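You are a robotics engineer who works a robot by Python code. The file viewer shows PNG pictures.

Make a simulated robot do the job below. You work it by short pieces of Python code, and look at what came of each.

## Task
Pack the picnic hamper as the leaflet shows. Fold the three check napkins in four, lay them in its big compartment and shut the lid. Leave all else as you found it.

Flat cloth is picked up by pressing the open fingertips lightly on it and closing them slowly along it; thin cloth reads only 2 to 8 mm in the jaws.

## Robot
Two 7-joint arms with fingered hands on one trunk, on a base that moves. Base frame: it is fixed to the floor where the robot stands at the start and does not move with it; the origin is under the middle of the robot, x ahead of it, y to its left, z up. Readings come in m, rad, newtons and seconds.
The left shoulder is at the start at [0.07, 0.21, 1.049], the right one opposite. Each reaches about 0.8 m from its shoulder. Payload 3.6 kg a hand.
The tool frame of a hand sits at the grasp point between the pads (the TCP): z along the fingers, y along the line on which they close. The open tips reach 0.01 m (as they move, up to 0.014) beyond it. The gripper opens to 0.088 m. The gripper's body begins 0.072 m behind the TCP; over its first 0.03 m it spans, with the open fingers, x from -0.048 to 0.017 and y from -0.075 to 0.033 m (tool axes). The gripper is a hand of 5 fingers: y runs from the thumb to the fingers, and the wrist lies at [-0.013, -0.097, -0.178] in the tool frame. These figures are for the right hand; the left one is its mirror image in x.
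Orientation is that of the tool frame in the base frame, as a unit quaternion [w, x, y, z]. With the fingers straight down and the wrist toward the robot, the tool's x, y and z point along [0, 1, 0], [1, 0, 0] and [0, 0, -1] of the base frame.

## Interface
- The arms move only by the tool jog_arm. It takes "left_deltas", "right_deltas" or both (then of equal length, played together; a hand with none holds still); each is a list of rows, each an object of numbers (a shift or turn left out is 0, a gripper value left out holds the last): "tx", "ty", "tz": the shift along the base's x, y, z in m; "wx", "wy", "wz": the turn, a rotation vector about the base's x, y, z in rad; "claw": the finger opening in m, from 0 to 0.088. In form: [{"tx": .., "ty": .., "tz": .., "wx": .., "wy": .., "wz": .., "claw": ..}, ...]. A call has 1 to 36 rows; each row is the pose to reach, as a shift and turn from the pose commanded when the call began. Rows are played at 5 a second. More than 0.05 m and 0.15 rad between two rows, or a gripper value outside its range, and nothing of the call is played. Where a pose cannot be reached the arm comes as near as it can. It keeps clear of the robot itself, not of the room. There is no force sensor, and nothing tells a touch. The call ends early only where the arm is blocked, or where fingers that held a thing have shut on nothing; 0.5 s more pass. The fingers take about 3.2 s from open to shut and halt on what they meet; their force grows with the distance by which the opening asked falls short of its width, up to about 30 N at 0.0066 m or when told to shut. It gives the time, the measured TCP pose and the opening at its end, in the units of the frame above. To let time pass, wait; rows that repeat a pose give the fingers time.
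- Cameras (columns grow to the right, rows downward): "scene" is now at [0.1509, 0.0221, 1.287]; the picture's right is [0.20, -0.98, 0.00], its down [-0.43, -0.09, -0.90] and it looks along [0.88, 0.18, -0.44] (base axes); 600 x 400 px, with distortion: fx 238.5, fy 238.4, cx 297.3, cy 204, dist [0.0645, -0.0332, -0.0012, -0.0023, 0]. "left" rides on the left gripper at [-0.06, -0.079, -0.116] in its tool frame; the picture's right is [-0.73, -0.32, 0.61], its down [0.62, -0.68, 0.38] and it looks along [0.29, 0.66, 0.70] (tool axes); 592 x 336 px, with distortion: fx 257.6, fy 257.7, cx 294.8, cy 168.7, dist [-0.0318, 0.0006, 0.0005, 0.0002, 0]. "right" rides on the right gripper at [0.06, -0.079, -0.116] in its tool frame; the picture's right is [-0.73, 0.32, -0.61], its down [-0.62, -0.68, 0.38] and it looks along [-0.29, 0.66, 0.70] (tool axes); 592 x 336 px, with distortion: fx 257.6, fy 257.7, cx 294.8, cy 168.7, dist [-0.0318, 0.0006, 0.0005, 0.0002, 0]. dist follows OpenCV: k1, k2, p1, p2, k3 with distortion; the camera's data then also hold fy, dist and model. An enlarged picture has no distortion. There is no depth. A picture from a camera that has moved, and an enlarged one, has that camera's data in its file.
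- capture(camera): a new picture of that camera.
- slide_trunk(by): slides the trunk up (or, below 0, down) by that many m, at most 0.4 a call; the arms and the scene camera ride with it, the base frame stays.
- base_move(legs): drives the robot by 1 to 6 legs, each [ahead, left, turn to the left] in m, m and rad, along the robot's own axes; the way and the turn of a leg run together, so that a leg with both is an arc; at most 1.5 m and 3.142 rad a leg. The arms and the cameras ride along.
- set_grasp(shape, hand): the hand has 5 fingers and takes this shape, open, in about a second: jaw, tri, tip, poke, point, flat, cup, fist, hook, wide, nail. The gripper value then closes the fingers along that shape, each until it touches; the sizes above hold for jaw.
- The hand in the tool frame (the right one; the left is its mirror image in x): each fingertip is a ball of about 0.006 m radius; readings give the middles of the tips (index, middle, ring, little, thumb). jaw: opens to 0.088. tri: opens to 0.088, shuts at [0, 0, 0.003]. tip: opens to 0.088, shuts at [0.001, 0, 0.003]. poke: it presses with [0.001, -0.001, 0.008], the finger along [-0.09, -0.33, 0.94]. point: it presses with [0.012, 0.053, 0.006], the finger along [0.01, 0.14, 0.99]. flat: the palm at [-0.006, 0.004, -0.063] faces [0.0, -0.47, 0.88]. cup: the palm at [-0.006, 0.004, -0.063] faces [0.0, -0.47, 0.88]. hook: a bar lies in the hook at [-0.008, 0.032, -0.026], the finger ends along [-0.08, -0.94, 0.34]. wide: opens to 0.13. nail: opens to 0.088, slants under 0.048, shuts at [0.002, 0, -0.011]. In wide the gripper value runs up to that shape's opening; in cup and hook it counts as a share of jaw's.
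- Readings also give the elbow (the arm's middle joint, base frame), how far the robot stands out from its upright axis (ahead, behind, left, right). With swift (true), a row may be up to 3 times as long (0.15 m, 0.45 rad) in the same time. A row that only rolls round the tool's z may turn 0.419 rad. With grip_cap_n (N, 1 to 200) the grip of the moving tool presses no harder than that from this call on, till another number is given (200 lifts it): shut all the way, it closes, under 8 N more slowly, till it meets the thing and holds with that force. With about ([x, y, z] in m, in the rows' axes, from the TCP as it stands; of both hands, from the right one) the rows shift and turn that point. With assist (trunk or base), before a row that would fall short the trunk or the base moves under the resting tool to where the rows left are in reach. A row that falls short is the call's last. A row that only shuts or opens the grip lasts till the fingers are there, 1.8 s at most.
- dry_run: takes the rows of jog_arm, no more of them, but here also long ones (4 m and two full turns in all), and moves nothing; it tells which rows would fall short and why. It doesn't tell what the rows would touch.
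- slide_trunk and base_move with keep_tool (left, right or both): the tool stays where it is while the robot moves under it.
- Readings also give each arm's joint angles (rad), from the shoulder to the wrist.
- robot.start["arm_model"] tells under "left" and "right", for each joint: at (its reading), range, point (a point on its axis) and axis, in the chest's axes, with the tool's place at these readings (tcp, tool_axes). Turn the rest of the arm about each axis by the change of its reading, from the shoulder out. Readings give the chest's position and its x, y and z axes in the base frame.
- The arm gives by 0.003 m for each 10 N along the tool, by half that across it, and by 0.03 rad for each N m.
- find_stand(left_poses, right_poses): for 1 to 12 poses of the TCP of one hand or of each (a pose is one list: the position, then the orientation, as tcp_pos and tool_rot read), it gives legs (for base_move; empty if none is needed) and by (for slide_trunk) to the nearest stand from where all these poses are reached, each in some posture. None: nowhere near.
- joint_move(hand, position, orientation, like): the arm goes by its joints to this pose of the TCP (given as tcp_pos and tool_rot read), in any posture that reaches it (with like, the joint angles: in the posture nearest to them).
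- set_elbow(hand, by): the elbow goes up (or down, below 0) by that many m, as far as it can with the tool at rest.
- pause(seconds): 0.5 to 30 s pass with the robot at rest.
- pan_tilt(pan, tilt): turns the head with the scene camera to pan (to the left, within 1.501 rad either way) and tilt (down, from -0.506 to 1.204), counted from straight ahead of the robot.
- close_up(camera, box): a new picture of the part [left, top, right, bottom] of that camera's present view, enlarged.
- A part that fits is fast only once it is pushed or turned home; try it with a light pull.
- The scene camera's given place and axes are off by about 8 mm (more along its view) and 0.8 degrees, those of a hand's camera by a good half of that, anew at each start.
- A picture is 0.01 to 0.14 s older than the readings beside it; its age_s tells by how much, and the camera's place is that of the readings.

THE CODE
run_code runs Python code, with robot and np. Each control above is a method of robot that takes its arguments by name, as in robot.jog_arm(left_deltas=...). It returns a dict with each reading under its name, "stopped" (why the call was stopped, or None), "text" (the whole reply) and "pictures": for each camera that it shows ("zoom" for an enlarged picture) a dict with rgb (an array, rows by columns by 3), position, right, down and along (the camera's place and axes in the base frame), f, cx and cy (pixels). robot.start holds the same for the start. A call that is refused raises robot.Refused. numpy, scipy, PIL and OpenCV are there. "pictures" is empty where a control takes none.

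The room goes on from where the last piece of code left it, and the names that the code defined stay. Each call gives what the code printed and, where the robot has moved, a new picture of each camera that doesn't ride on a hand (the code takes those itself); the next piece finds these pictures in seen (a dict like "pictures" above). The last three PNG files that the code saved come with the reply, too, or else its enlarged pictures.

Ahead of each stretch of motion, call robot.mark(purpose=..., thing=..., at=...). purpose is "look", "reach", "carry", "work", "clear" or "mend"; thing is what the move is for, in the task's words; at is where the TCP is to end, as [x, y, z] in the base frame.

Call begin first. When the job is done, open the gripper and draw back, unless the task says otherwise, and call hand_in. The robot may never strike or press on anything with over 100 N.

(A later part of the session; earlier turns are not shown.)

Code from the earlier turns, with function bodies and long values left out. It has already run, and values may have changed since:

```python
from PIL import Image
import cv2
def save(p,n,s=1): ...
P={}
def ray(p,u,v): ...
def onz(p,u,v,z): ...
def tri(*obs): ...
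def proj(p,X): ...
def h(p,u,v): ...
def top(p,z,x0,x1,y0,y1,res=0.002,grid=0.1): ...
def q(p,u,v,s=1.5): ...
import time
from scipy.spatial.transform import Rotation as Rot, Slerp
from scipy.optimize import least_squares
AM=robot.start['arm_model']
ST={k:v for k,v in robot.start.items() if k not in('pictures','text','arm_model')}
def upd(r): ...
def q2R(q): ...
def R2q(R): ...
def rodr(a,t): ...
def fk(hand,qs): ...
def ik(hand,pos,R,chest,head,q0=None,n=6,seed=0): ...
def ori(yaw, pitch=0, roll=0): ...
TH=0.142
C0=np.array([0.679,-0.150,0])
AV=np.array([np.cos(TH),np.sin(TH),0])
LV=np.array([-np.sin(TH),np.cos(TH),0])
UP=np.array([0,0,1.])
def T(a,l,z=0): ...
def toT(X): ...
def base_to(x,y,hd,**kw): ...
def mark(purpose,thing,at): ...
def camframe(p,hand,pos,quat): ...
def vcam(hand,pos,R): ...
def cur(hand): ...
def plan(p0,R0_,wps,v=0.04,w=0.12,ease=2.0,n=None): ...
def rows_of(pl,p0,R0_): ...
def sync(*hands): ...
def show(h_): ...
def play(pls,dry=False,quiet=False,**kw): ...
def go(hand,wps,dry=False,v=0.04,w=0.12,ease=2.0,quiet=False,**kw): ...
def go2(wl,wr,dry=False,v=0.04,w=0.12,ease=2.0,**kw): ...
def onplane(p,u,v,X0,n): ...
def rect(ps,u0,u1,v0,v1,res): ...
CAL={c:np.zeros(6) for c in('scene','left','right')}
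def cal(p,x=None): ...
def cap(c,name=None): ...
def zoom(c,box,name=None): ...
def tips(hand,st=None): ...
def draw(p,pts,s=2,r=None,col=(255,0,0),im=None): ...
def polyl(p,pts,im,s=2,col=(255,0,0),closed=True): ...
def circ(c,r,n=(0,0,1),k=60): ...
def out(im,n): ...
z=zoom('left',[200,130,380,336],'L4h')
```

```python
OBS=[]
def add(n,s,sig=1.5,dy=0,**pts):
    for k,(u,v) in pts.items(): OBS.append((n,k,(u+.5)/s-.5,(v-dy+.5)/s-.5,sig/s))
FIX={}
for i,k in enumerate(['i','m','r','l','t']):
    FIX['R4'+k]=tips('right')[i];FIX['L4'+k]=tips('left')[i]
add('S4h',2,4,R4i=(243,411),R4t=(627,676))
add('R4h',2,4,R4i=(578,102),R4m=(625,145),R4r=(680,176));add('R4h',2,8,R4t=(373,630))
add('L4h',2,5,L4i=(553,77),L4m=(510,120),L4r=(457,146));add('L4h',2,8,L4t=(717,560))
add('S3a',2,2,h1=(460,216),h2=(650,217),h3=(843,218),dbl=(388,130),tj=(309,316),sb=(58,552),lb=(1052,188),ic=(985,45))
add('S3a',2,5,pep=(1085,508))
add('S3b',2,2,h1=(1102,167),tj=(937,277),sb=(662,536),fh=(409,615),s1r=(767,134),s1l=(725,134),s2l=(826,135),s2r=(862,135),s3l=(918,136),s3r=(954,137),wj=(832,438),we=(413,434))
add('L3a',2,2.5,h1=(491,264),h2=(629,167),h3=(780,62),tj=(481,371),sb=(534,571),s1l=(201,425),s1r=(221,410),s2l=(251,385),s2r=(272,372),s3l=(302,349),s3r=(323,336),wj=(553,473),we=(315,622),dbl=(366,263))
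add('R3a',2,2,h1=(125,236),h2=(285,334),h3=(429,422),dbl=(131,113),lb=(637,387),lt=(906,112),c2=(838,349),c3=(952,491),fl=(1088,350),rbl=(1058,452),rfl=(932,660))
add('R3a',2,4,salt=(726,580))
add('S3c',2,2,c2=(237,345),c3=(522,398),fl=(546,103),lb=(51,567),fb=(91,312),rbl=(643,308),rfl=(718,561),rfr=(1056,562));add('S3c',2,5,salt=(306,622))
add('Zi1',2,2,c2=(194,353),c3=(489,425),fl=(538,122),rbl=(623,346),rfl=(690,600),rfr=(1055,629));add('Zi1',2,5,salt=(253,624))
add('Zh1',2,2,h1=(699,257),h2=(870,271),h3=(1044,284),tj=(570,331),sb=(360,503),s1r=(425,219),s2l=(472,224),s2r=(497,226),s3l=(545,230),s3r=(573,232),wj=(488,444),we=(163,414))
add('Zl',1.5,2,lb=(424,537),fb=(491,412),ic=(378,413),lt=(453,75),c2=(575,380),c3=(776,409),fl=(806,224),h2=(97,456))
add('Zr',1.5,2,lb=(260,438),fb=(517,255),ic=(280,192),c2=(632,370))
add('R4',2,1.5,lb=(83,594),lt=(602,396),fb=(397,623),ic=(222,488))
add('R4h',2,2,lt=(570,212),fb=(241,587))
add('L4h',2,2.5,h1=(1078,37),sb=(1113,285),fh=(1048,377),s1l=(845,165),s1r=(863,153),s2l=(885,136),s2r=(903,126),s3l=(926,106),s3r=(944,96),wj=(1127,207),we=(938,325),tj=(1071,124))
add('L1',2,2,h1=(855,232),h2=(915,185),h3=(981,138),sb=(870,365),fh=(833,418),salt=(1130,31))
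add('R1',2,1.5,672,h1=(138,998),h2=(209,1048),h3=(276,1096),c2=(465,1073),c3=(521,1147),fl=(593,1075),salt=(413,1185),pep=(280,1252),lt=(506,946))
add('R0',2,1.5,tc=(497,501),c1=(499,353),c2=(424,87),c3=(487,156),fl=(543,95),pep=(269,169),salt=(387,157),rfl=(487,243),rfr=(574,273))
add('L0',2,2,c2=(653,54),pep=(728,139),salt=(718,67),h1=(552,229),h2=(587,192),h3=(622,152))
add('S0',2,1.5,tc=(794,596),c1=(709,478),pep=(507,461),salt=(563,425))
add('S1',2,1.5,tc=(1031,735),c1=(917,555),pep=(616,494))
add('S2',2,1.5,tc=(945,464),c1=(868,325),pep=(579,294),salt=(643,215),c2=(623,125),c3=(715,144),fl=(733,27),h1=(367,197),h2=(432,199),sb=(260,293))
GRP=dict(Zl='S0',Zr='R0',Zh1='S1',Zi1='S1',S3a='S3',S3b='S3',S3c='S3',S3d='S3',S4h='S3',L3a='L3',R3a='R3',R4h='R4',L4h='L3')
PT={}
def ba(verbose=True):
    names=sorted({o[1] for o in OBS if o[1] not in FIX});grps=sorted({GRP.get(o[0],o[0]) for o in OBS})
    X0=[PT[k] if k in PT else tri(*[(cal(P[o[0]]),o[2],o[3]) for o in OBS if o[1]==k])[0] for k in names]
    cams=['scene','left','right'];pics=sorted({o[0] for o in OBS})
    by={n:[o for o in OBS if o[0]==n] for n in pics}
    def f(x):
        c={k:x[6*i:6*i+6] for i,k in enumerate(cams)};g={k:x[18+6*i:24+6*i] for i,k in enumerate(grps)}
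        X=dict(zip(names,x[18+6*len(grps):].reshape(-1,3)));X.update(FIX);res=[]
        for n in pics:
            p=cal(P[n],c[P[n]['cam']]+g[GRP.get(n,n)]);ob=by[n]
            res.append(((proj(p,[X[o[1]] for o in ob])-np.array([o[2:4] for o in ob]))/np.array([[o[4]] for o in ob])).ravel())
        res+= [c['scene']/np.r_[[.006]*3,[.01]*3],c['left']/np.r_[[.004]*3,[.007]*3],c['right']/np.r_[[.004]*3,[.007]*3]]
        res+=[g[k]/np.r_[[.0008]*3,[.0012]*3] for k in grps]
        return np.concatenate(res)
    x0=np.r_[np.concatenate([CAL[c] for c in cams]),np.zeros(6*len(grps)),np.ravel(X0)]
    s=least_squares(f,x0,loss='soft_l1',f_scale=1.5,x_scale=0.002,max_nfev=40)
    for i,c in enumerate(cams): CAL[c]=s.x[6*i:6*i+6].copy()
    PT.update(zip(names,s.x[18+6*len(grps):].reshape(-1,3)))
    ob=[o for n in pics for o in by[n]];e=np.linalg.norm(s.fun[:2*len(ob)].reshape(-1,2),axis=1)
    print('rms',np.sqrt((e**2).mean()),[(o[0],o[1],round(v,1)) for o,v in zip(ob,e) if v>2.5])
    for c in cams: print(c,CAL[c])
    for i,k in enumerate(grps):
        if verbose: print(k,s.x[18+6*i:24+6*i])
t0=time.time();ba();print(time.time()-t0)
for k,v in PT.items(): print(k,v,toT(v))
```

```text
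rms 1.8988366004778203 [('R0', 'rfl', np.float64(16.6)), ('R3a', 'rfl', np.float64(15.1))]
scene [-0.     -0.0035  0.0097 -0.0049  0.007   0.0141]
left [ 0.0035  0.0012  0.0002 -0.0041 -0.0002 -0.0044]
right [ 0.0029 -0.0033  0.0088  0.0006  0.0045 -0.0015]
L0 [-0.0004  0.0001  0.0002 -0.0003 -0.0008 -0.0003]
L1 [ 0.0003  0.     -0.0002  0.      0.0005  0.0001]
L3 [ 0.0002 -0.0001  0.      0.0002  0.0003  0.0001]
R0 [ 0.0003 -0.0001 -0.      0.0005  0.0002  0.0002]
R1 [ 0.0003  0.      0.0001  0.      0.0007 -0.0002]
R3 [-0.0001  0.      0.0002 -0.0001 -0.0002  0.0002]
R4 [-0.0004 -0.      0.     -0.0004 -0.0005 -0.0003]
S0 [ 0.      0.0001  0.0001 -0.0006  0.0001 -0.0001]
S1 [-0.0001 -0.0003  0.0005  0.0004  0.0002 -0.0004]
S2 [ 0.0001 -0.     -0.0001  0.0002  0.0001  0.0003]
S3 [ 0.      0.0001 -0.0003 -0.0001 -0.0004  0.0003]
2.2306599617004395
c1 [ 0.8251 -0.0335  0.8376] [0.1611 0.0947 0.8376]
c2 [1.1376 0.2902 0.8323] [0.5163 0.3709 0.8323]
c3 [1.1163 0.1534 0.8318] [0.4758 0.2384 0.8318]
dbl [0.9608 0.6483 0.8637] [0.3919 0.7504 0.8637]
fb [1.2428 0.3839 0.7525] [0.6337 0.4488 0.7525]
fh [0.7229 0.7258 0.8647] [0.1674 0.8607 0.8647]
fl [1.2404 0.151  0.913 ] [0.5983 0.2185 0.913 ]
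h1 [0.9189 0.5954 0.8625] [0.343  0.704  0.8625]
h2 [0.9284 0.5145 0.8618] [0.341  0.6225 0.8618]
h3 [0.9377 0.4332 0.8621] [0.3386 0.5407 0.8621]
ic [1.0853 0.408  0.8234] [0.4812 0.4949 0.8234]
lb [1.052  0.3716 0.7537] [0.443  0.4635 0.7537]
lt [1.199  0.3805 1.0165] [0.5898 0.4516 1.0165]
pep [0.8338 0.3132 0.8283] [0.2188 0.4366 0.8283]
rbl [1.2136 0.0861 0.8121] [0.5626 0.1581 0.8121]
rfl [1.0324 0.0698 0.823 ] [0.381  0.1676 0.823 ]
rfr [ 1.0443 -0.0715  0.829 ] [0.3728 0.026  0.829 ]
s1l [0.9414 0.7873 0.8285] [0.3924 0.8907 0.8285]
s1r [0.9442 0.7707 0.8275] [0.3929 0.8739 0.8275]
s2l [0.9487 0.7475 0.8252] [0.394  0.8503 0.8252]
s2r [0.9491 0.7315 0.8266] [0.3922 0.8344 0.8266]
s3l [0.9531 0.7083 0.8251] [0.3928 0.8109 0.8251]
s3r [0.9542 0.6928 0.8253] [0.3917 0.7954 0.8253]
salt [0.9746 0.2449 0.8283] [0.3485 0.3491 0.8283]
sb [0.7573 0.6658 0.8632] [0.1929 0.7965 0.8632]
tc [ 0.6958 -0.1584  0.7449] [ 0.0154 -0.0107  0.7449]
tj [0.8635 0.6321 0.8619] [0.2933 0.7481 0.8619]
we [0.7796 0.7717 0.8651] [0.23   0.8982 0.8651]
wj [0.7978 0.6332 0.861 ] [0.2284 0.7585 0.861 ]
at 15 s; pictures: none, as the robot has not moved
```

```python
OBS[:]=[o for o in OBS if not (o[1] in('rfl','rfr') and o[0] in('R0','R3a'))]
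add('R3a',2,2,rfl=(932,660)) if False else None
PT.pop('rfl');PT.pop('rfr')
ba(False)
for k,v in PT.items(): print(k,toT(v),end='; ')
def topT(p,z,a0,a1,l0,l1,res=0.001,grid=0.05,lab=True):
    As=np.arange(a1,a0,-res);Ls=np.arange(l1,l0,-res)
    AA,LL=np.meshgrid(As,Ls,indexing='ij')
    X=C0+AA.reshape(-1,1)*AV+LL.reshape(-1,1)*LV+z*UP
    im=None
    for pp in (p if isinstance(p,list) else [p]):
        uv=proj(pp,X).astype(np.float32)
        dd=(X-pp['position']);bad=(dd@pp['along']<0.52*np.linalg.norm(dd,axis=1));uv[bad]=-10
        i2=cv2.remap(pp['rgb'],uv[:,0].reshape(AA.shape),uv[:,1].reshape(AA.shape),cv2.INTER_CUBIC)
        ok=((uv[:,0]>1)&(uv[:,0]<pp['rgb'].shape[1]-2)&(uv[:,1]>1)&(uv[:,1]<pp['rgb'].shape[0]-2)).reshape(AA.shape)
        if im is None: im=np.ascontiguousarray(i2)
        else: im[ok]=i2[ok]
    if grid:
        col=(255,0,255)
        for a in np.arange(np.ceil(a0/grid)*grid,a1,grid):
            r=int(round((a1-a)/res));cv2.putText(im,'%.2f'%a,(2,r+4),0,0.4,col,1)
            for l in np.arange(np.ceil(l0/grid)*grid,l1,grid):
                cv2.drawMarker(im,(int(round((l1-l)/res)),r),col,cv2.MARKER_CROSS,7,1)
        for l in np.arange(np.ceil(l0/grid)*grid,l1,grid):
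            cv2.putText(im,'%.2f'%l,(int(round((l1-l)/res))-14,12),0,0.4,col,1)
    return im
K=lambda n:cal(P[n])
out(topT([K('L3'),K('L3a'),K('L4h')],0.862,0.06,0.44,0.46,0.95,0.0005),'a.png')
out(topT([K('S3'),K('S3a'),K('S3b')],0.862,0.06,0.44,0.46,0.95,0.0005),'b.png')
out(topT([K('L3'),K('L3a'),K('L4h')],0.826,0.18,0.44,0.7,0.95,0.0003,0.02),'c.png')
```

```text
rms 0.6709452899442508 []
scene [ 0.     -0.004   0.0094 -0.0056  0.0069  0.0141]
left [ 0.0035  0.0011  0.0002 -0.0045 -0.0005 -0.0043]
right [ 0.0029 -0.0032  0.0092  0.0005  0.0039 -0.0009]
c1 [0.1606 0.0949 0.838 ]; c2 [0.5162 0.371  0.8321]; c3 [0.4757 0.2385 0.8317]; dbl [0.392  0.7506 0.8635]; fb [0.6336 0.4489 0.7524]; fh [0.1672 0.8609 0.8648]; fl [0.5981 0.2186 0.9129]; h1 [0.3431 0.7042 0.8623]; h2 [0.341  0.6227 0.8617]; h3 [0.3387 0.5409 0.8619]; ic [0.4811 0.495  0.8233]; lb [0.443  0.4637 0.7535]; lt [0.5898 0.4517 1.0163]; pep [0.2188 0.4367 0.8281]; rbl [0.5624 0.1582 0.812 ]; s1l [0.3923 0.891  0.8284]; s1r [0.3928 0.8741 0.8274]; s2l [0.394  0.8506 0.8251]; s2r [0.3921 0.8347 0.8264]; s3l [0.3928 0.8111 0.825 ]; s3r [0.3917 0.7956 0.8252]; salt [0.3485 0.3492 0.828 ]; sb [0.1928 0.7967 0.8633]; tc [ 0.0149 -0.0103  0.7455]; tj [0.2933 0.7483 0.8618]; we [0.2298 0.8984 0.8652]; wj [0.2283 0.7587 0.861 ]; rfl [0.3865 0.1643 0.8175]; rfr [0.3868 0.0138 0.8129];
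at 15 s; pictures: a.png, b.png, c.png
```

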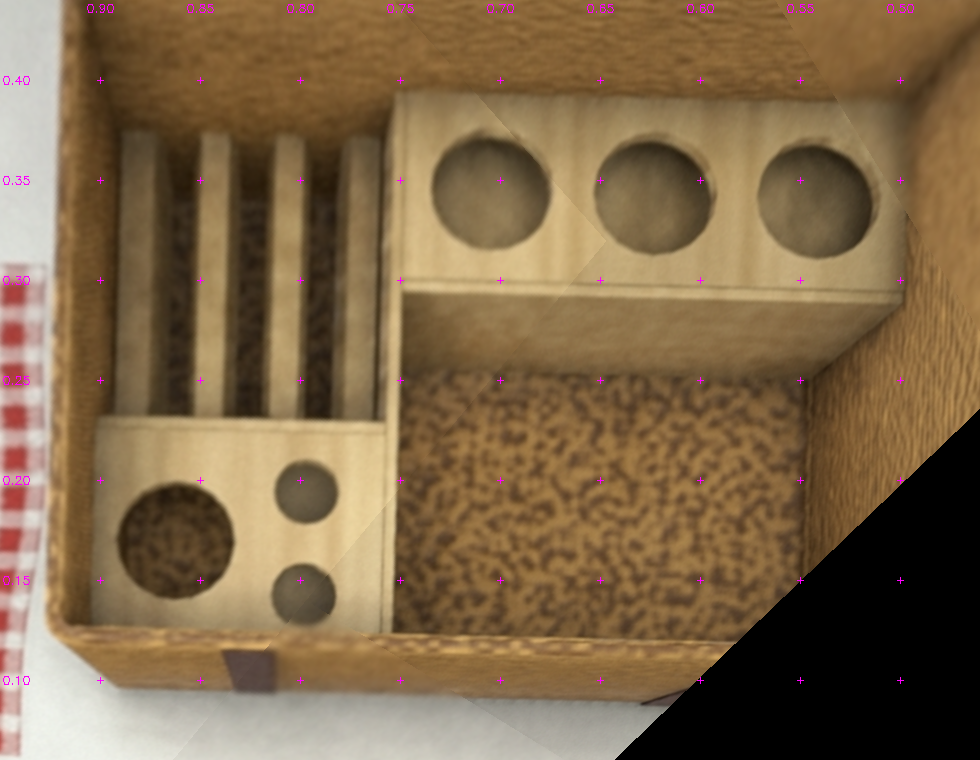

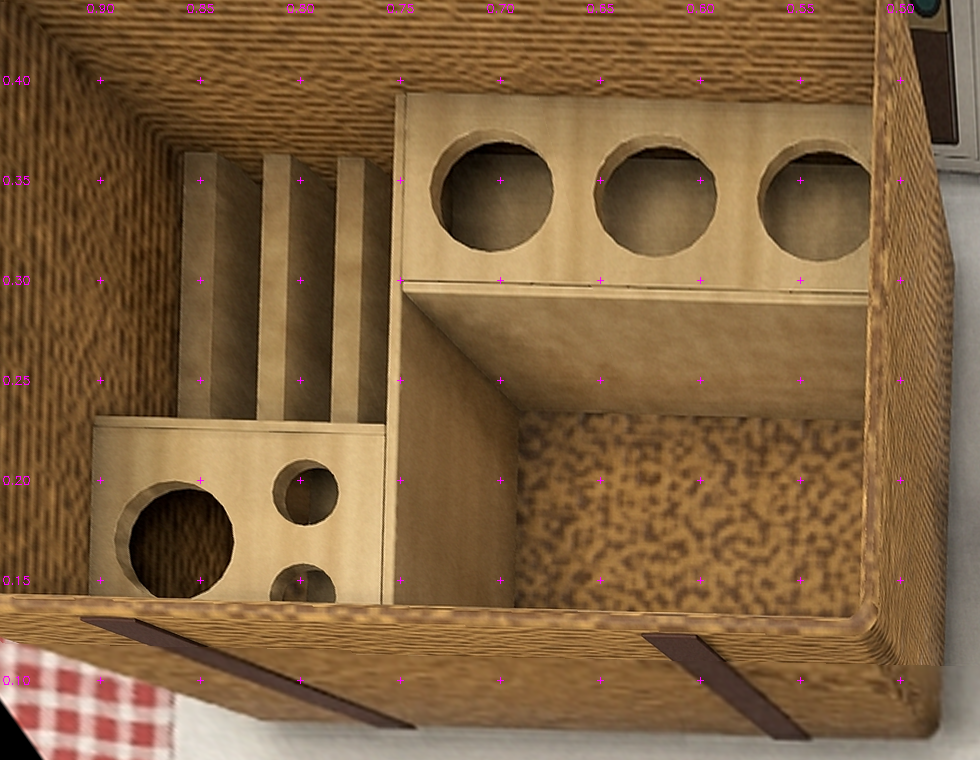

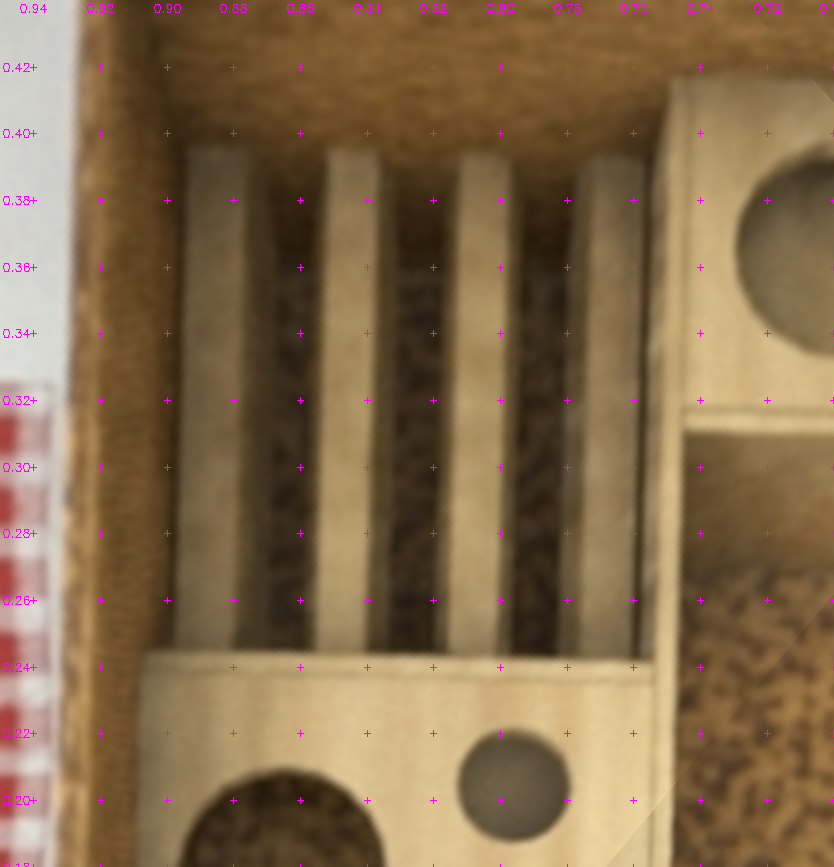

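```python
def px(u,v,s=2): return ((u+.5)/s-.5,(v+.5)/s-.5)
ZT=0.750
rim={0:[('S3c',[(762,213),(785,228),(803,275),(815,340),(819,410),(812,470),(797,525),(780,549),(765,555)]),('Zi1',[(764,244),(790,258),(808,320),(815,400),(806,480),(780,560),(750,596)])],
1:[('S3c',[(866,213),(895,228),(920,275),(934,340),(939,400),(931,470),(912,527),(893,549),(876,555)]),('Zi1',[(884,252),(915,270),(936,325),(943,400),(932,490),(905,565),(865,608)])],
2:[('S3c',[(975,213),(1010,229),(1040,280),(1055,340),(1058,390),(1050,460),(1027,520),(1005,547),(985,555)]),('Zi1',[(1002,260),(1040,280),(1068,335),(1076,400),(1064,490),(1030,570),(985,618)])]}
from scipy.spatial import cKDTree
def cdist(p,pts3,uv):
    c=proj(p,pts3);d=[]
    a=c;b=np.roll(c,-1,0)
    for x in uv:
        t=np.clip(((x-a)*(b-a)).sum(1)/((b-a)**2).sum(1),0,1);v=a+t[:,None]*(b-a)-x;i=np.argmin((v**2).sum(1))
        d.append(np.linalg.norm(v[i])*np.sign(np.cross(b[i]-a[i],v[i])))
    return np.array(d)
def f(x):
    res=[]
    for i in range(3):
        n=np.cos(x[4])*LV-np.sin(x[4])*AV+x[5]*UP
        for nm,pts in rim[i]:
            res.append(cdist(K(nm),circ(T(x[0],x[6+i],x[2]),x[3],n,120),np.array([px(*u) for u in pts])))
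    res.append([(x[2]-x[3]-0.757)/0.003,x[5]/0.03,x[1]])
    return np.concatenate(res)
s=least_squares(f,[.475,0,.835,.075,0,0,.125,.08,.035],x_scale=.01);print(s.x,np.abs(s.fun).max());PL=s.x
p=K('S3c');im=draw(p,[PT['fl']])
for i in range(3): polyl(p,circ(T(PL[0],PL[6+i],PL[2]),PL[3],np.cos(PL[4])*LV-np.sin(PL[4])*AV+PL[5]*UP),im)
polyl(p,circ(T(PL[0],PL[6]+.016,PL[2]),0.052,LV),im,col=(0,0,255))
for k,rt,rb in(('c2',.033,.026),('c3',.033,.026),('fl',.025,.025),('salt',.0135,.0135)):
    polyl(p,circ(PT[k],rt),im);polyl(p,circ([*PT[k][:2],ZT],rb),im)
out(im,'a.png')
p=K('S3d');im=draw(p,[PT['c1']])
for k,rt,rb in(('c1',.033,.026),('pep',.0135,.0135),('salt',.0135,.0135)):
    polyl(p,circ(PT[k],rt),im);polyl(p,circ([*PT[k][:2],ZT],rb),im)
out(im,'b.png')
print('platform',toT(onplane(K('S3a'),*px(650,181),T(0.389,0.62),AV)))
print('leg',toT(onz(K('S2'),*px(738,535),0)),'green leg',toT(onz(K('S2'),*px(897,535),0)))
print('rim BR',toT(tri((K('S3a'),*px(945,14)),(K('R3a'),*px(597,368)))[0]))
print('floor',toT(tri((K('S3a'),*px(401,442)),(K('L3a'),*px(530,417)))[0]))
print('lid TL',toT(tri(h(K('S1'),215,46),h(K('L1'),497,92))[0]),'TR',toT(tri(h(K('S1'),597,60),(K('R1'),*px(549,873-672)))[0]))
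```

```text
[ 0.4741 -0.      0.8385  0.0796 -0.0197 -0.0323  0.1298  0.0798  0.0296] 1.782479735637355
platform [0.389  0.6421 0.8294]
leg [ 0.0486  0.0322 -0.    ] green leg [ 0.0462 -0.389   0.    ]
rim BR [0.3859 0.4926 0.9357]
floor [0.2873 0.7393 0.7799]
lid TL [0.4891 0.9032 1.2342] TR [0.4747 0.4847 1.2348]
at 15 s; pictures: a.png, b.png
```

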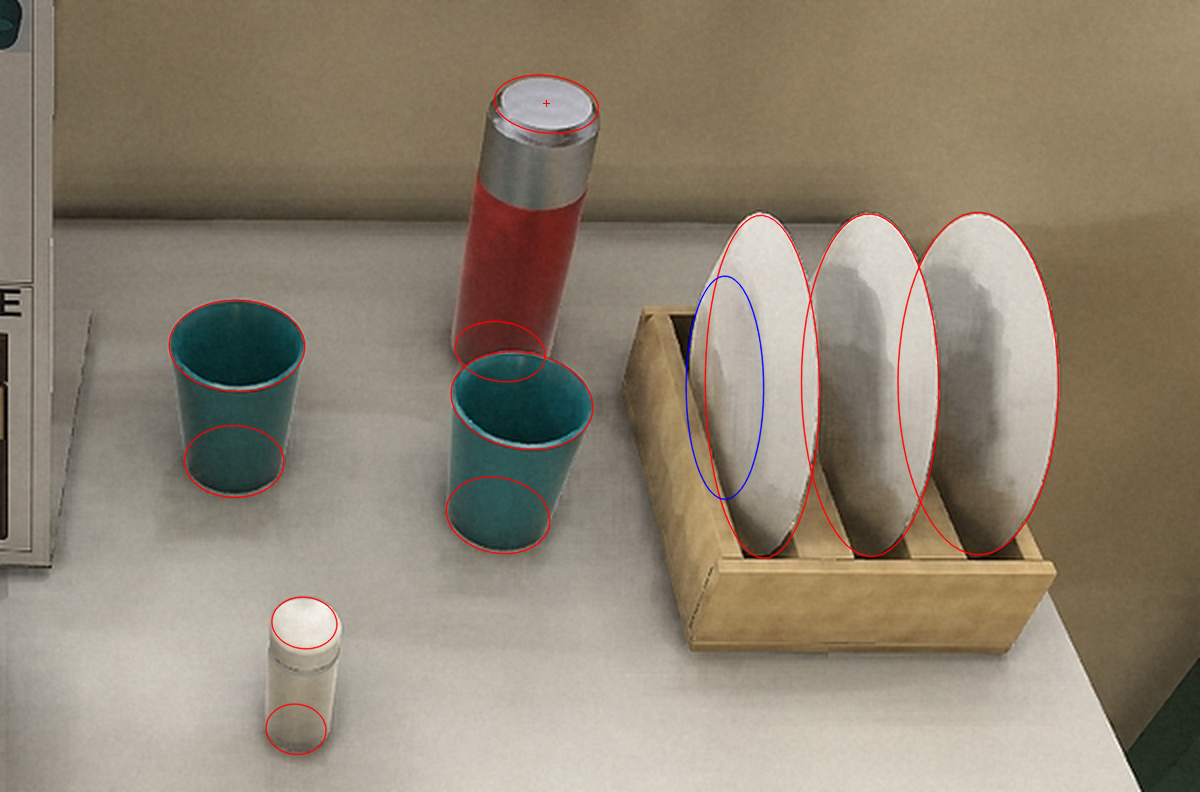

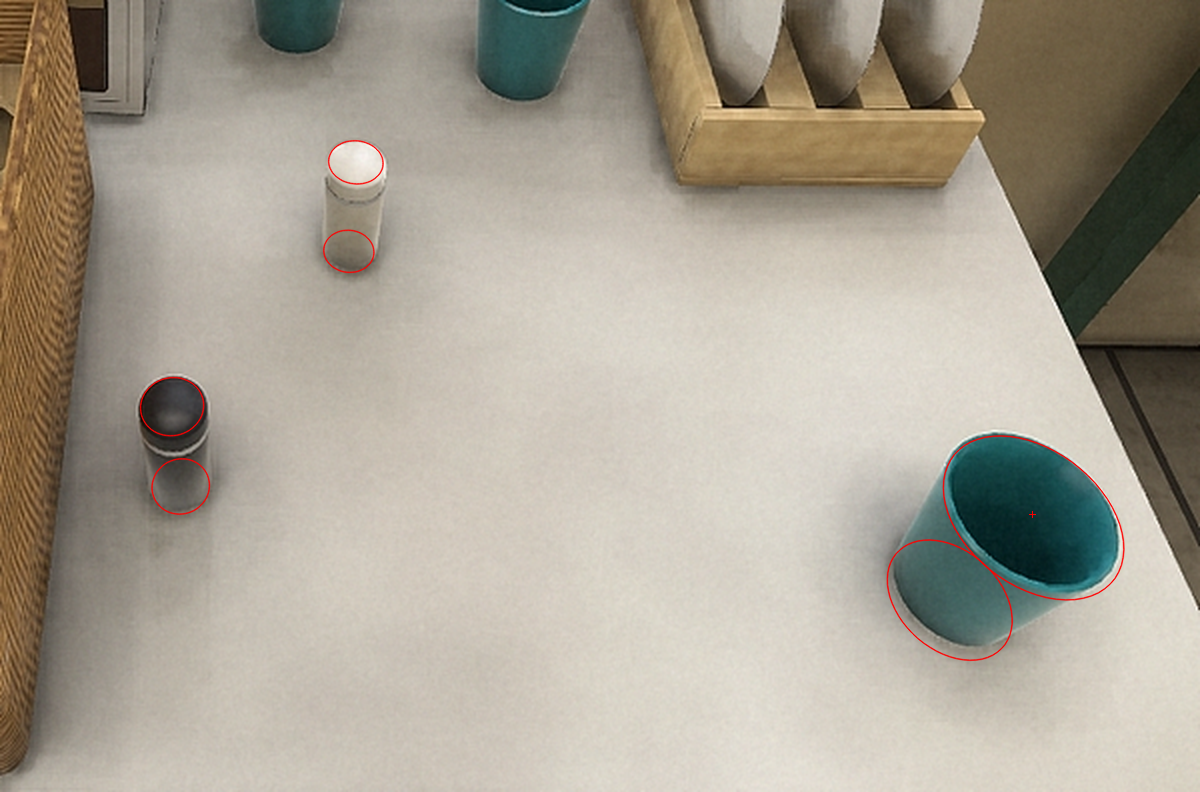

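```python
def zero_model(hand):
    m=AM[hand];Rm=np.eye(3);ax=[]
    for i in range(7):
        a=np.array(m['axis'][i]);a/=np.linalg.norm(a);ax.append(Rm@a);Rm=Rm@rodr(a,-m['at'][i])
    t,Rt,pts=fk(hand,np.zeros(7));return dict(ax=np.array(ax),S=pts[1],E=pts[3],W=pts[5],tcp=t,Rt=Rt)
ZM={h_:zero_model(h_) for h_ in('left','right')}
def dec3(Rm,a1,a2,a3):
    # Rm = R(a1,t1)R(a2,t2)R(a3,t3)
    out=[];tgt=a1@Rm@a3
    A=a1@(a3-a2*(a2@a3));B=a1@np.cross(a2,a3);Cc=tgt-(a1@a2)*(a2@a3)
    r=np.hypot(A,B);ph=np.arctan2(B,A);c=np.clip(Cc/r,-1,1)
    def ang(a,u,v):
        u=u-a*(a@u);v=v-a*(a@v);return np.arctan2(a@np.cross(u,v),u@v)
    for t2 in(ph+np.arccos(c),ph-np.arccos(c)):
        t2=(t2+np.pi)%(2*np.pi)-np.pi;R2=rodr(a2,t2)
        t1=ang(a1,R2@a3,Rm@a3);t3=ang(a3,Rm.T@a1,R2.T@a1);out.append((t1,t2,t3))
    return out
def aik(hand,pos,R,chest,head,nps=36):
    z=ZM[hand];Rc=rodr([0,0,1],head);p=Rc.T@(np.array(pos)-chest);Rt=Rc.T@R.as_matrix();Rtot=Rt@z['Rt'].T
    W=p+Rtot@(z['W']-z['tcp']);d=W-z['S'];D=np.linalg.norm(d);rg=np.array(AM[hand]['range'])
    u=z['E']-z['S'];v=z['W']-z['E'];a4=z['ax'][3]
    A=u@(v-a4*(a4@v));B=u@np.cross(a4,v);Cc=(D*D-u@u-v@v)/2-(u@a4)*(a4@v);c=Cc/np.hypot(A,B)
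    if abs(c)>1: return []
    q4=np.arctan2(B,A)+np.arccos(c);w0=u+rodr(a4,q4)@v;n=d/D;w=w0/np.linalg.norm(w0)
    k=np.cross(w,n);Ra=rodr(k/np.linalg.norm(k),np.arctan2(np.linalg.norm(k),w@n));res=[]
    for ps in np.linspace(-np.pi,np.pi,nps,endpoint=False):
        Rs=rodr(n,ps)@Ra;Rw=(Rs@rodr(a4,q4)).T@Rtot
        for s in dec3(Rs,*z['ax'][:3]):
            if min(np.min(np.array(s)-rg[:3,0]),np.min(rg[:3,1]-np.array(s)))<0: continue
            for w_ in dec3(Rw,*z['ax'][4:]):
                qq=np.r_[s,q4,w_];mg=min(np.min(qq-rg[:,0]),np.min(rg[:,1]-qq))
                if mg>0: res.append((mg,qq,Rc@(z['S']+Rs@u)+chest))
    res.sort(key=lambda s:-s[0]);return res
o=aik('right',*cur('right'),np.array(ST['chest position']),ST['robot x, y, heading'][2]);print([(round(a[0],2),a[1].round(2)) for a in o[:3]],ST['right_joint angles'])
def best(hand,pos,R,st,zmin=1.0,nps=24):
    o=[s for s in aik(hand,pos,R,T(st[0],st[1],st[3]),TH+st[2],nps) if s[2][2]>zmin];return o[0][0] if o else -1
HH=TH-0.028
def plate_pose(c,yaw,roll,pitch,rr=0.062,dl=0.006):
    # roll>0: hand comes from the front; rr: grasp radius
    Ry=Rot.from_rotvec([0,0,yaw]);n=Ry.apply([0,1,0]);Rr=Rot.from_rotvec(n*-roll)
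    return c+Rr.apply([0,0,rr])+n*dl, Rr*ori(yaw+np.pi/2,pitch)
for roll in(0.3,0.6):
  for pitch in(0.2,0.5):
    ps=[]
    for l in(.13,.03):
        p,R=plate_pose(T(.474,l,.838),TH,roll,pitch);ps+=[(p,R),(p+.13*UP,R)]
    pq=[]
    for l in(.857,.778):
        p,R=plate_pose(T(.31,l,.838),HH,0.0,pitch);pq+=[(p,R),(p+.19*UP,R)]
    res=[];r1=[];r2=[]
    for l in(.25,.3,.35,.4,.5,.6,.7,.8):
        for hd in(0,.3,.6,.9):
            st=(-.2,l,hd,1.15);m1=min(best('right',p,R,st,nps=16) for p,R in ps);m2=min(best('right',p,R,st,nps=16) for p,R in pq)
            res.append((round(min(m1,m2),2),l,hd));r1.append((round(m1,2),l,hd));r2.append((round(m2,2),l,hd))
    f_=lambda r:[tuple(float(v) for v in x) for x in sorted(r,reverse=True) if x[0]>0.15][:14]
    print(roll,pitch,'both',f_(res),'\n pick',f_(r1),'\n place',f_(r2))
```

```text
[(np.float64(0.69), array([ 1.66,  0.37, -1.72,  0.87, -0.57,  0.73,  2.13])), (np.float64(0.66), array([ 1.74,  0.35, -1.9 ,  0.87, -0.34,  0.7 ,  2.02])), (np.float64(0.64), array([ 1.59,  0.37, -1.53,  0.87, -0.79,  0.78,  2.21]))] [1.588, 0.384, -1.529, 0.892, 2.344, -0.773, -0.922]
0.3 0.2 both [] 
 pick [(0.38, 0.25, 0.6), (0.38, 0.25, 0.3), (0.29, 0.25, 0.9), (0.26, 0.3, 0.3), (0.25, 0.3, 0.6), (0.25, 0.25, 0.0)] 
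 place [(0.64, 0.6, 0.3), (0.58, 0.5, 0.6), (0.57, 0.5, 0.9), (0.56, 0.8, 0.0), (0.56, 0.4, 0.9), (0.54, 0.35, 0.9), (0.53, 0.6, 0.6), (0.5, 0.7, 0.3), (0.5, 0.7, 0.0), (0.48, 0.8, 0.3), (0.47, 0.7, 0.6), (0.44, 0.8, 0.6), (0.42, 0.6, 0.9), (0.35, 0.4, 0.6)]
0.3 0.5 both [] 
 pick [(0.17, 0.25, 0.3)] 
 place [(0.9, 0.35, 0.9), (0.77, 0.6, 0.3), (0.76, 0.4, 0.9), (0.75, 0.5, 0.6), (0.66, 0.3, 0.9), (0.61, 0.7, 0.0), (0.6, 0.8, 0.0), (0.6, 0.7, 0.3), (0.58, 0.8, 0.3), (0.54, 0.4, 0.6), (0.53, 0.6, 0.6), (0.49, 0.5, 0.9), (0.42, 0.7, 0.6), (0.41, 0.8, 0.6)]
0.6 0.2 both [(0.21, 0.4, 0.6), (0.21, 0.35, 0.9)] 
 pick [(0.59, 0.25, 0.0), (0.55, 0.3, 0.3), (0.55, 0.25, 0.6), (0.51, 0.3, 0.6), (0.51, 0.25, 0.3), (0.49, 0.3, 0.0), (0.45, 0.35, 0.3), (0.39, 0.35, 0.6), (0.37, 0.35, 0.0), (0.29, 0.4, 0.3), (0.23, 0.3, 0.9), (0.22, 0.4, 0.0), (0.21, 0.4, 0.6), (0.21, 0.35, 0.9)] 
 place [(0.64, 0.6, 0.3), (0.58, 0.5, 0.6), (0.57, 0.5, 0.9), (0.56, 0.8, 0.0), (0.56, 0.4, 0.9), (0.54, 0.35, 0.9), (0.53, 0.6, 0.6), (0.5, 0.7, 0.3), (0.5, 0.7, 0.0), (0.48, 0.8, 0.3), (0.47, 0.7, 0.6), (0.44, 0.8, 0.6), (0.42, 0.6, 0.9), (0.35, 0.4, 0.6)]
0.6 0.5 both [] 
 pick [(0.36, 0.25, 0.3), (0.34, 0.25, 0.6), (0.3, 0.25, 0.0), (0.25, 0.3, 0.3), (0.2, 0.25, 0.9), (0.19, 0.3, 0.6)] 
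 place [(0.9, 0.35, 0.9), (0.77, 0.6, 0.3), (0.76, 0.4, 0.9), (0.75, 0.5, 0.6), (0.66, 0.3, 0.9), (0.61, 0.7, 0.0), (0.6, 0.8, 0.0), (0.6, 0.7, 0.3), (0.58, 0.8, 0.3), (0.54, 0.4, 0.6), (0.53, 0.6, 0.6), (0.49, 0.5, 0.9), (0.42, 0.7, 0.6), (0.41, 0.8, 0.6)]
at 15 s; pictures: none, as the robot has not moved
```

```python
def evalst(st,verbose=False):
    o={}
    for roll in(0.7,0.9):
        m=1
        for l in(.13,.03):
            p,R=plate_pose(T(.474,l,.838),TH,roll,0.25);m=min(m,best('right',p,R,st,nps=16),best('right',p+.11*UP,R,st,nps=16))
        o['pick%.1f'%roll]=m
    for roll in (0,0.25):
        m=1
        for l in(.857,.778):
            p,R=plate_pose(T(.31,l,.838),HH,roll,0.25);m=min(m,best('right',p,R,st,nps=16),best('right',p+.19*UP,R,st,nps=16))
        o['place%.1f'%roll]=m
    return {k:round(float(v),2) for k,v in o.items()}
for z in(1.1,1.15,1.22):
  for l in(.38,.42,.46):
    for hd in(.45,.6,.75):
        o=evalst((-.2,l,hd,z))
        if max(o['pick0.7'],o['pick0.9'])>0 and max(o['place0.0'],o['place0.2'])>0: print(z,l,hd,o)
```

```text
1.1 0.38 0.6 {'pick0.7': 0.26, 'pick0.9': 0.39, 'place0.0': -1.0, 'place0.2': 0.34}
1.1 0.38 0.75 {'pick0.7': 0.19, 'pick0.9': 0.26, 'place0.0': 0.58, 'place0.2': 0.63}
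1.1 0.42 0.45 {'pick0.7': 0.17, 'pick0.9': 0.31, 'place0.0': -1.0, 'place0.2': 0.25}
1.1 0.42 0.6 {'pick0.7': 0.12, 'pick0.9': 0.24, 'place0.0': 0.48, 'place0.2': 0.53}
1.1 0.42 0.75 {'pick0.7': 0.03, 'pick0.9': 0.15, 'place0.0': 0.55, 'place0.2': 0.61}
1.1 0.46 0.45 {'pick0.7': 0.02, 'pick0.9': 0.16, 'place0.0': 0.37, 'place0.2': 0.44}
1.1 0.46 0.6 {'pick0.7': -1.0, 'pick0.9': 0.08, 'place0.0': 0.64, 'place0.2': 0.67}
1.15 0.38 0.6 {'pick0.7': 0.31, 'pick0.9': 0.42, 'place0.0': 0.22, 'place0.2': 0.37}
1.15 0.38 0.75 {'pick0.7': 0.24, 'pick0.9': 0.32, 'place0.0': 0.62, 'place0.2': 0.66}
1.15 0.42 0.45 {'pick0.7': 0.22, 'pick0.9': 0.3, 'place0.0': 0.08, 'place0.2': 0.27}
1.15 0.42 0.6 {'pick0.7': 0.17, 'pick0.9': 0.27, 'place0.0': 0.51, 'place0.2': 0.55}
1.15 0.42 0.75 {'pick0.7': 0.07, 'pick0.9': 0.18, 'place0.0': 0.59, 'place0.2': 0.6}
1.15 0.46 0.45 {'pick0.7': 0.06, 'pick0.9': 0.16, 'place0.0': 0.4, 'place0.2': 0.45}
1.15 0.46 0.6 {'pick0.7': -1.0, 'pick0.9': 0.09, 'place0.0': 0.64, 'place0.2': 0.69}
1.22 0.38 0.6 {'pick0.7': 0.3, 'pick0.9': 0.29, 'place0.0': -1.0, 'place0.2': 0.27}
1.22 0.38 0.75 {'pick0.7': 0.19, 'pick0.9': 0.19, 'place0.0': 0.54, 'place0.2': 0.6}
1.22 0.42 0.45 {'pick0.7': 0.21, 'pick0.9': 0.27, 'place0.0': -1.0, 'place0.2': 0.18}
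1.22 0.42 0.6 {'pick0.7': 0.14, 'pick0.9': 0.21, 'place0.0': 0.43, 'place0.2': 0.49}
1.22 0.42 0.75 {'pick0.7': 0.05, 'pick0.9': 0.09, 'place0.0': 0.67, 'place0.2': 0.59}
1.22 0.46 0.45 {'pick0.7': -1.0, 'pick0.9': 0.04, 'place0.0': 0.31, 'place0.2': 0.4}
at 15 s; pictures: none, as the robot has not moved
```

```python
pc=T(.474,.0296,.8385)
pg,Rg=plate_pose(pc,TH-.02,0.9,0.25);ppre,_=plate_pose(pc,TH-.02,0.9,0.25,rr=0.125)
mark('reach','plate',ppre)
r=upd(robot.base_move(legs=[[0,0,0.6]],keep_tool='right'));print(r['stopped'],ST['robot x, y, heading'],ST['stands out'])
r=upd(robot.pan_tilt(pan=-0.6,tilt=0.8));sync()
wp=[(T(.41,.18,1.03),ori(TH+1.35,.35,-.4),0.04),(T(.36,.05,.96),Rg,0.04),(ppre,Rg,0.04)]
show('right');r=go('right',wp,dry=True)
```

```text
None [0.4234, 0.2152, 0.743] [0.62, 0.27, 0.53, 0.58]
right T [0.4965 0.3718 1.0499] err mm [0. 0. 0.] rot 0.0 gap 0.0877 q [1.665, 1.471, -1.616, 1.581, 2.189, -0.648, -0.693] elbow [0.19 0.05 1.15]
dry 14 rows: every row is in reach
right fingertips at the last pose, as now bent (base frame): [[1.029, -0.012, 0.918], [1.038, -0.01, 0.929], [1.044, -0.01, 0.942], [1.041, -0.016, 0.961], [1.062, -0.105, 0.908]]
at 22 s; pictures: scene
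```

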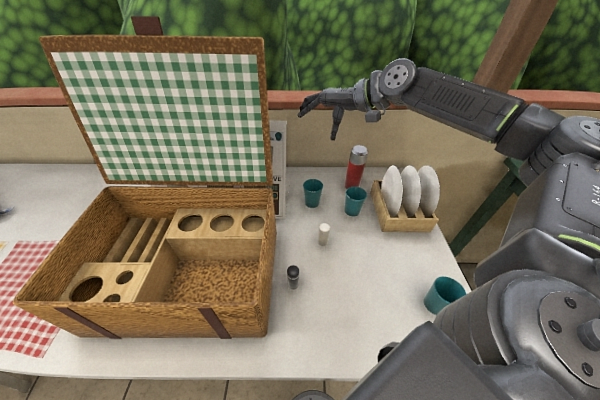

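```python
cap('scene','S5');zoom('scene',[60,195,290,320],'S5a');zoom('scene',[290,135,450,245],'S5c')
r=go('right',wp)
p=cap('right','R6');im=draw(p,tips('right'),r=.006)
for i in range(3): polyl(p,circ(T(PL[0],PL[6+i],PL[2]),PL[3],np.cos(PL[4])*LV-np.sin(PL[4])*AV+PL[5]*UP),im)
out(im,'a.png');print(ST['right_fingertips'])
```

```text
right T [0.3754 0.0383 0.9161] err mm [-0.9  0.6 -0.1] rot 0.003 gap 0.0398 q [2.178, 2.342, -1.984, 1.47, 2.302, -1.208, -2.421] elbow [-0.02 -0.02  1.03]
[[0.0053, 0.0259, 0.0024], [-0.0093, 0.0257, 0.0024], [-0.0228, 0.0263, -0.0001], [-0.0351, 0.0278, -0.01], [-0.0001, -0.0265, 0.0024]]
at 26 s; pictures: scene, a.png
```

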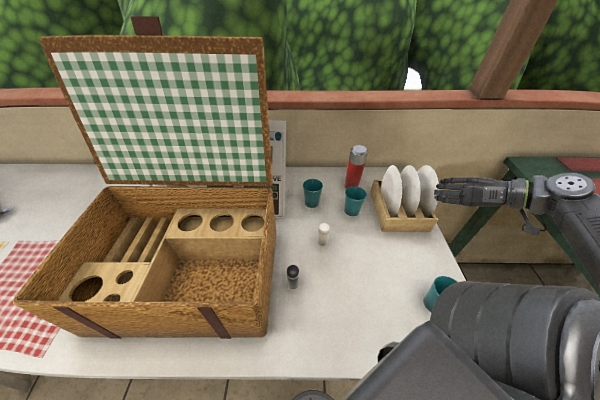

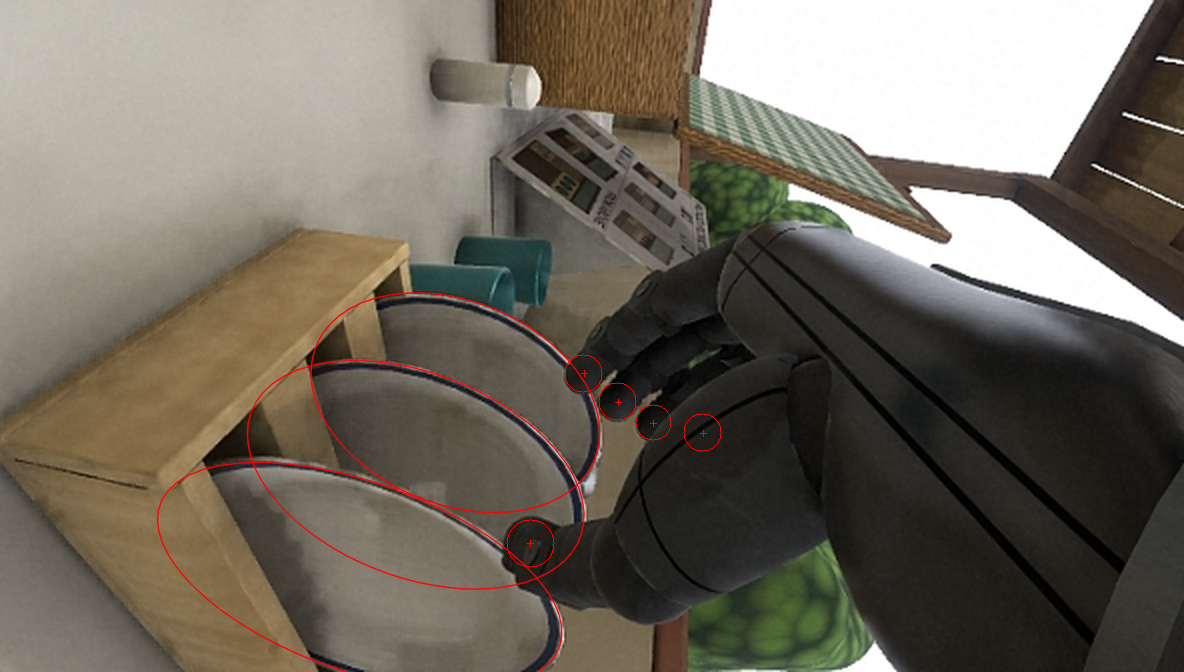

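```python
p=zoom('right',[80,140,320,336],'R6a');im=draw(p,tips('right'),r=.006)
for i in range(3): polyl(p,circ(T(PL[0],PL[6+i],PL[2]),PL[3],np.cos(PL[4])*LV-np.sin(PL[4])*AV+PL[5]*UP),im)
polyl(p,circ(T(PL[0],PL[8]+.013,PL[2]),0.052,LV),im,col=(0,0,255))
out(im,'a.png')
p=zoom('scene',[380,150,540,245],'S6h');out(draw(p,tips('right'),r=.006),'b.png')
p=zoom('right',[200,0,490,165],'R6b');save(p,'c.png',2)
```

```text
at 26 s; pictures: a.png, b.png, c.png
```

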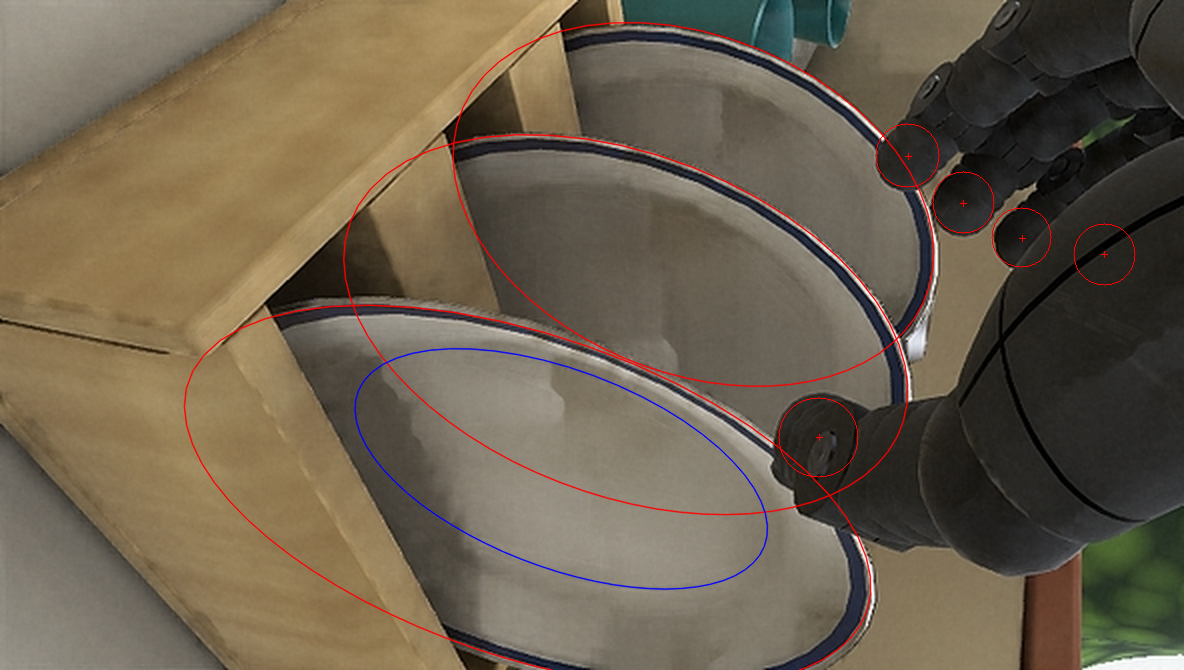

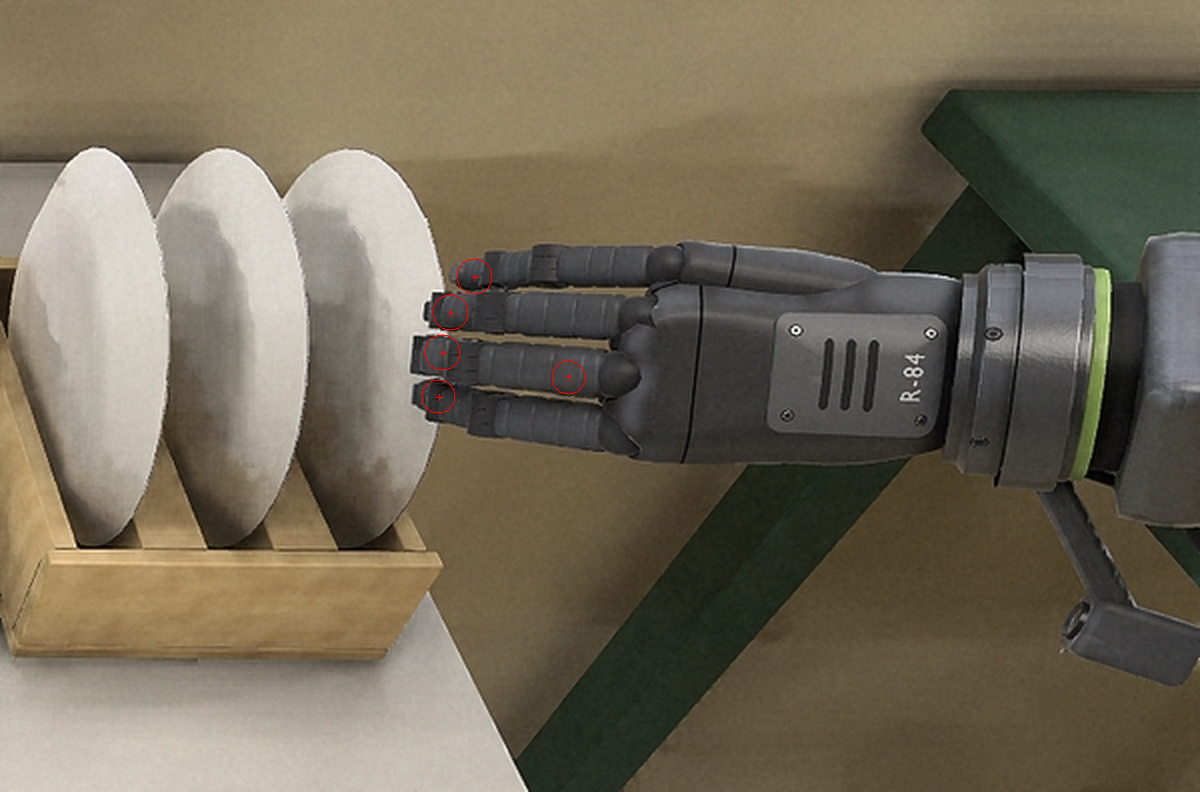

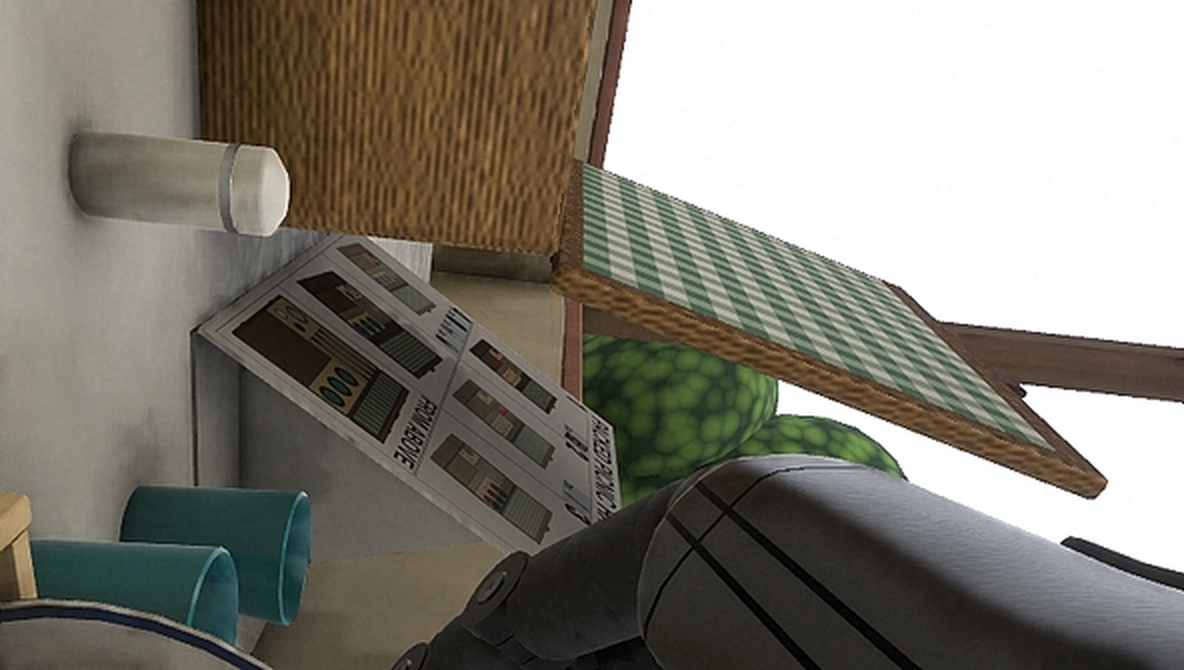

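```python
def grip(hand,claw,n=1,**kw):
    r=upd(robot.jog_arm(**{hand+'_deltas':[{'claw':claw}]*n},**kw))
    print('grip',r['stopped'],ST[hand+'_finger_gap'],np.round(ST[hand+'_fingertips'],4).tolist());return r
PIT=0.40
pg,Rg=plate_pose(pc,TH-.02,0.9,PIT,rr=0.064,dl=0.009);pm,_=plate_pose(pc,TH-.02,0.9,PIT,rr=0.095,dl=0.005)
wp=[(pm,Rg,0.034),(pg,Rg,0.034)]
r=go('right',wp+[(pg+.12*UP,Rg)],dry=True,v=.02)
if 'every row' in r['text']:
    mark('reach','plate',pg)
    r=go('right',wp,v=.02)
    p=zoom('right',[120,110,400,336],'R7a');im=draw(p,tips('right'),r=.006);out(im,'a.png')
    if not r['stopped']:
        grip('right',0.0,grip_cap_n=20)
        p=zoom('right',[120,110,400,336],'R7b');im=draw(p,tips('right'),r=.006);out(im,'b.png')
        p=zoom('scene',[360,140,520,245],'S7h');out(draw(p,tips('right'),r=.006),'c.png')
```

```text
dry 12 rows: every row is in reach
right fingertips at the last pose, as now bent (base frame): [[1.081, -0.026, 0.999], [1.089, -0.025, 1.01], [1.096, -0.025, 1.022], [1.096, -0.027, 1.038], [1.105, -0.072, 0.991]]
right T [0.4234 0.0406 0.878 ] err mm [-0.8  0.9 -0.3] rot 0.004 gap 0.035 q [2.494, 2.142, -2.293, 1.004, 2.409, -1.415, -2.646] elbow [0.07 0.   1.02]
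grip None 0.0 [[0.002, 0.0017, 0.0037], [-0.0082, 0.0025, 0.0023], [-0.0245, 0.0006, 0.002], [-0.0358, 0.0009, -0.0093], [0.0008, -0.0069, 0.0031]]
at 29 s; pictures: scene, a.png, b.png, c.png
```

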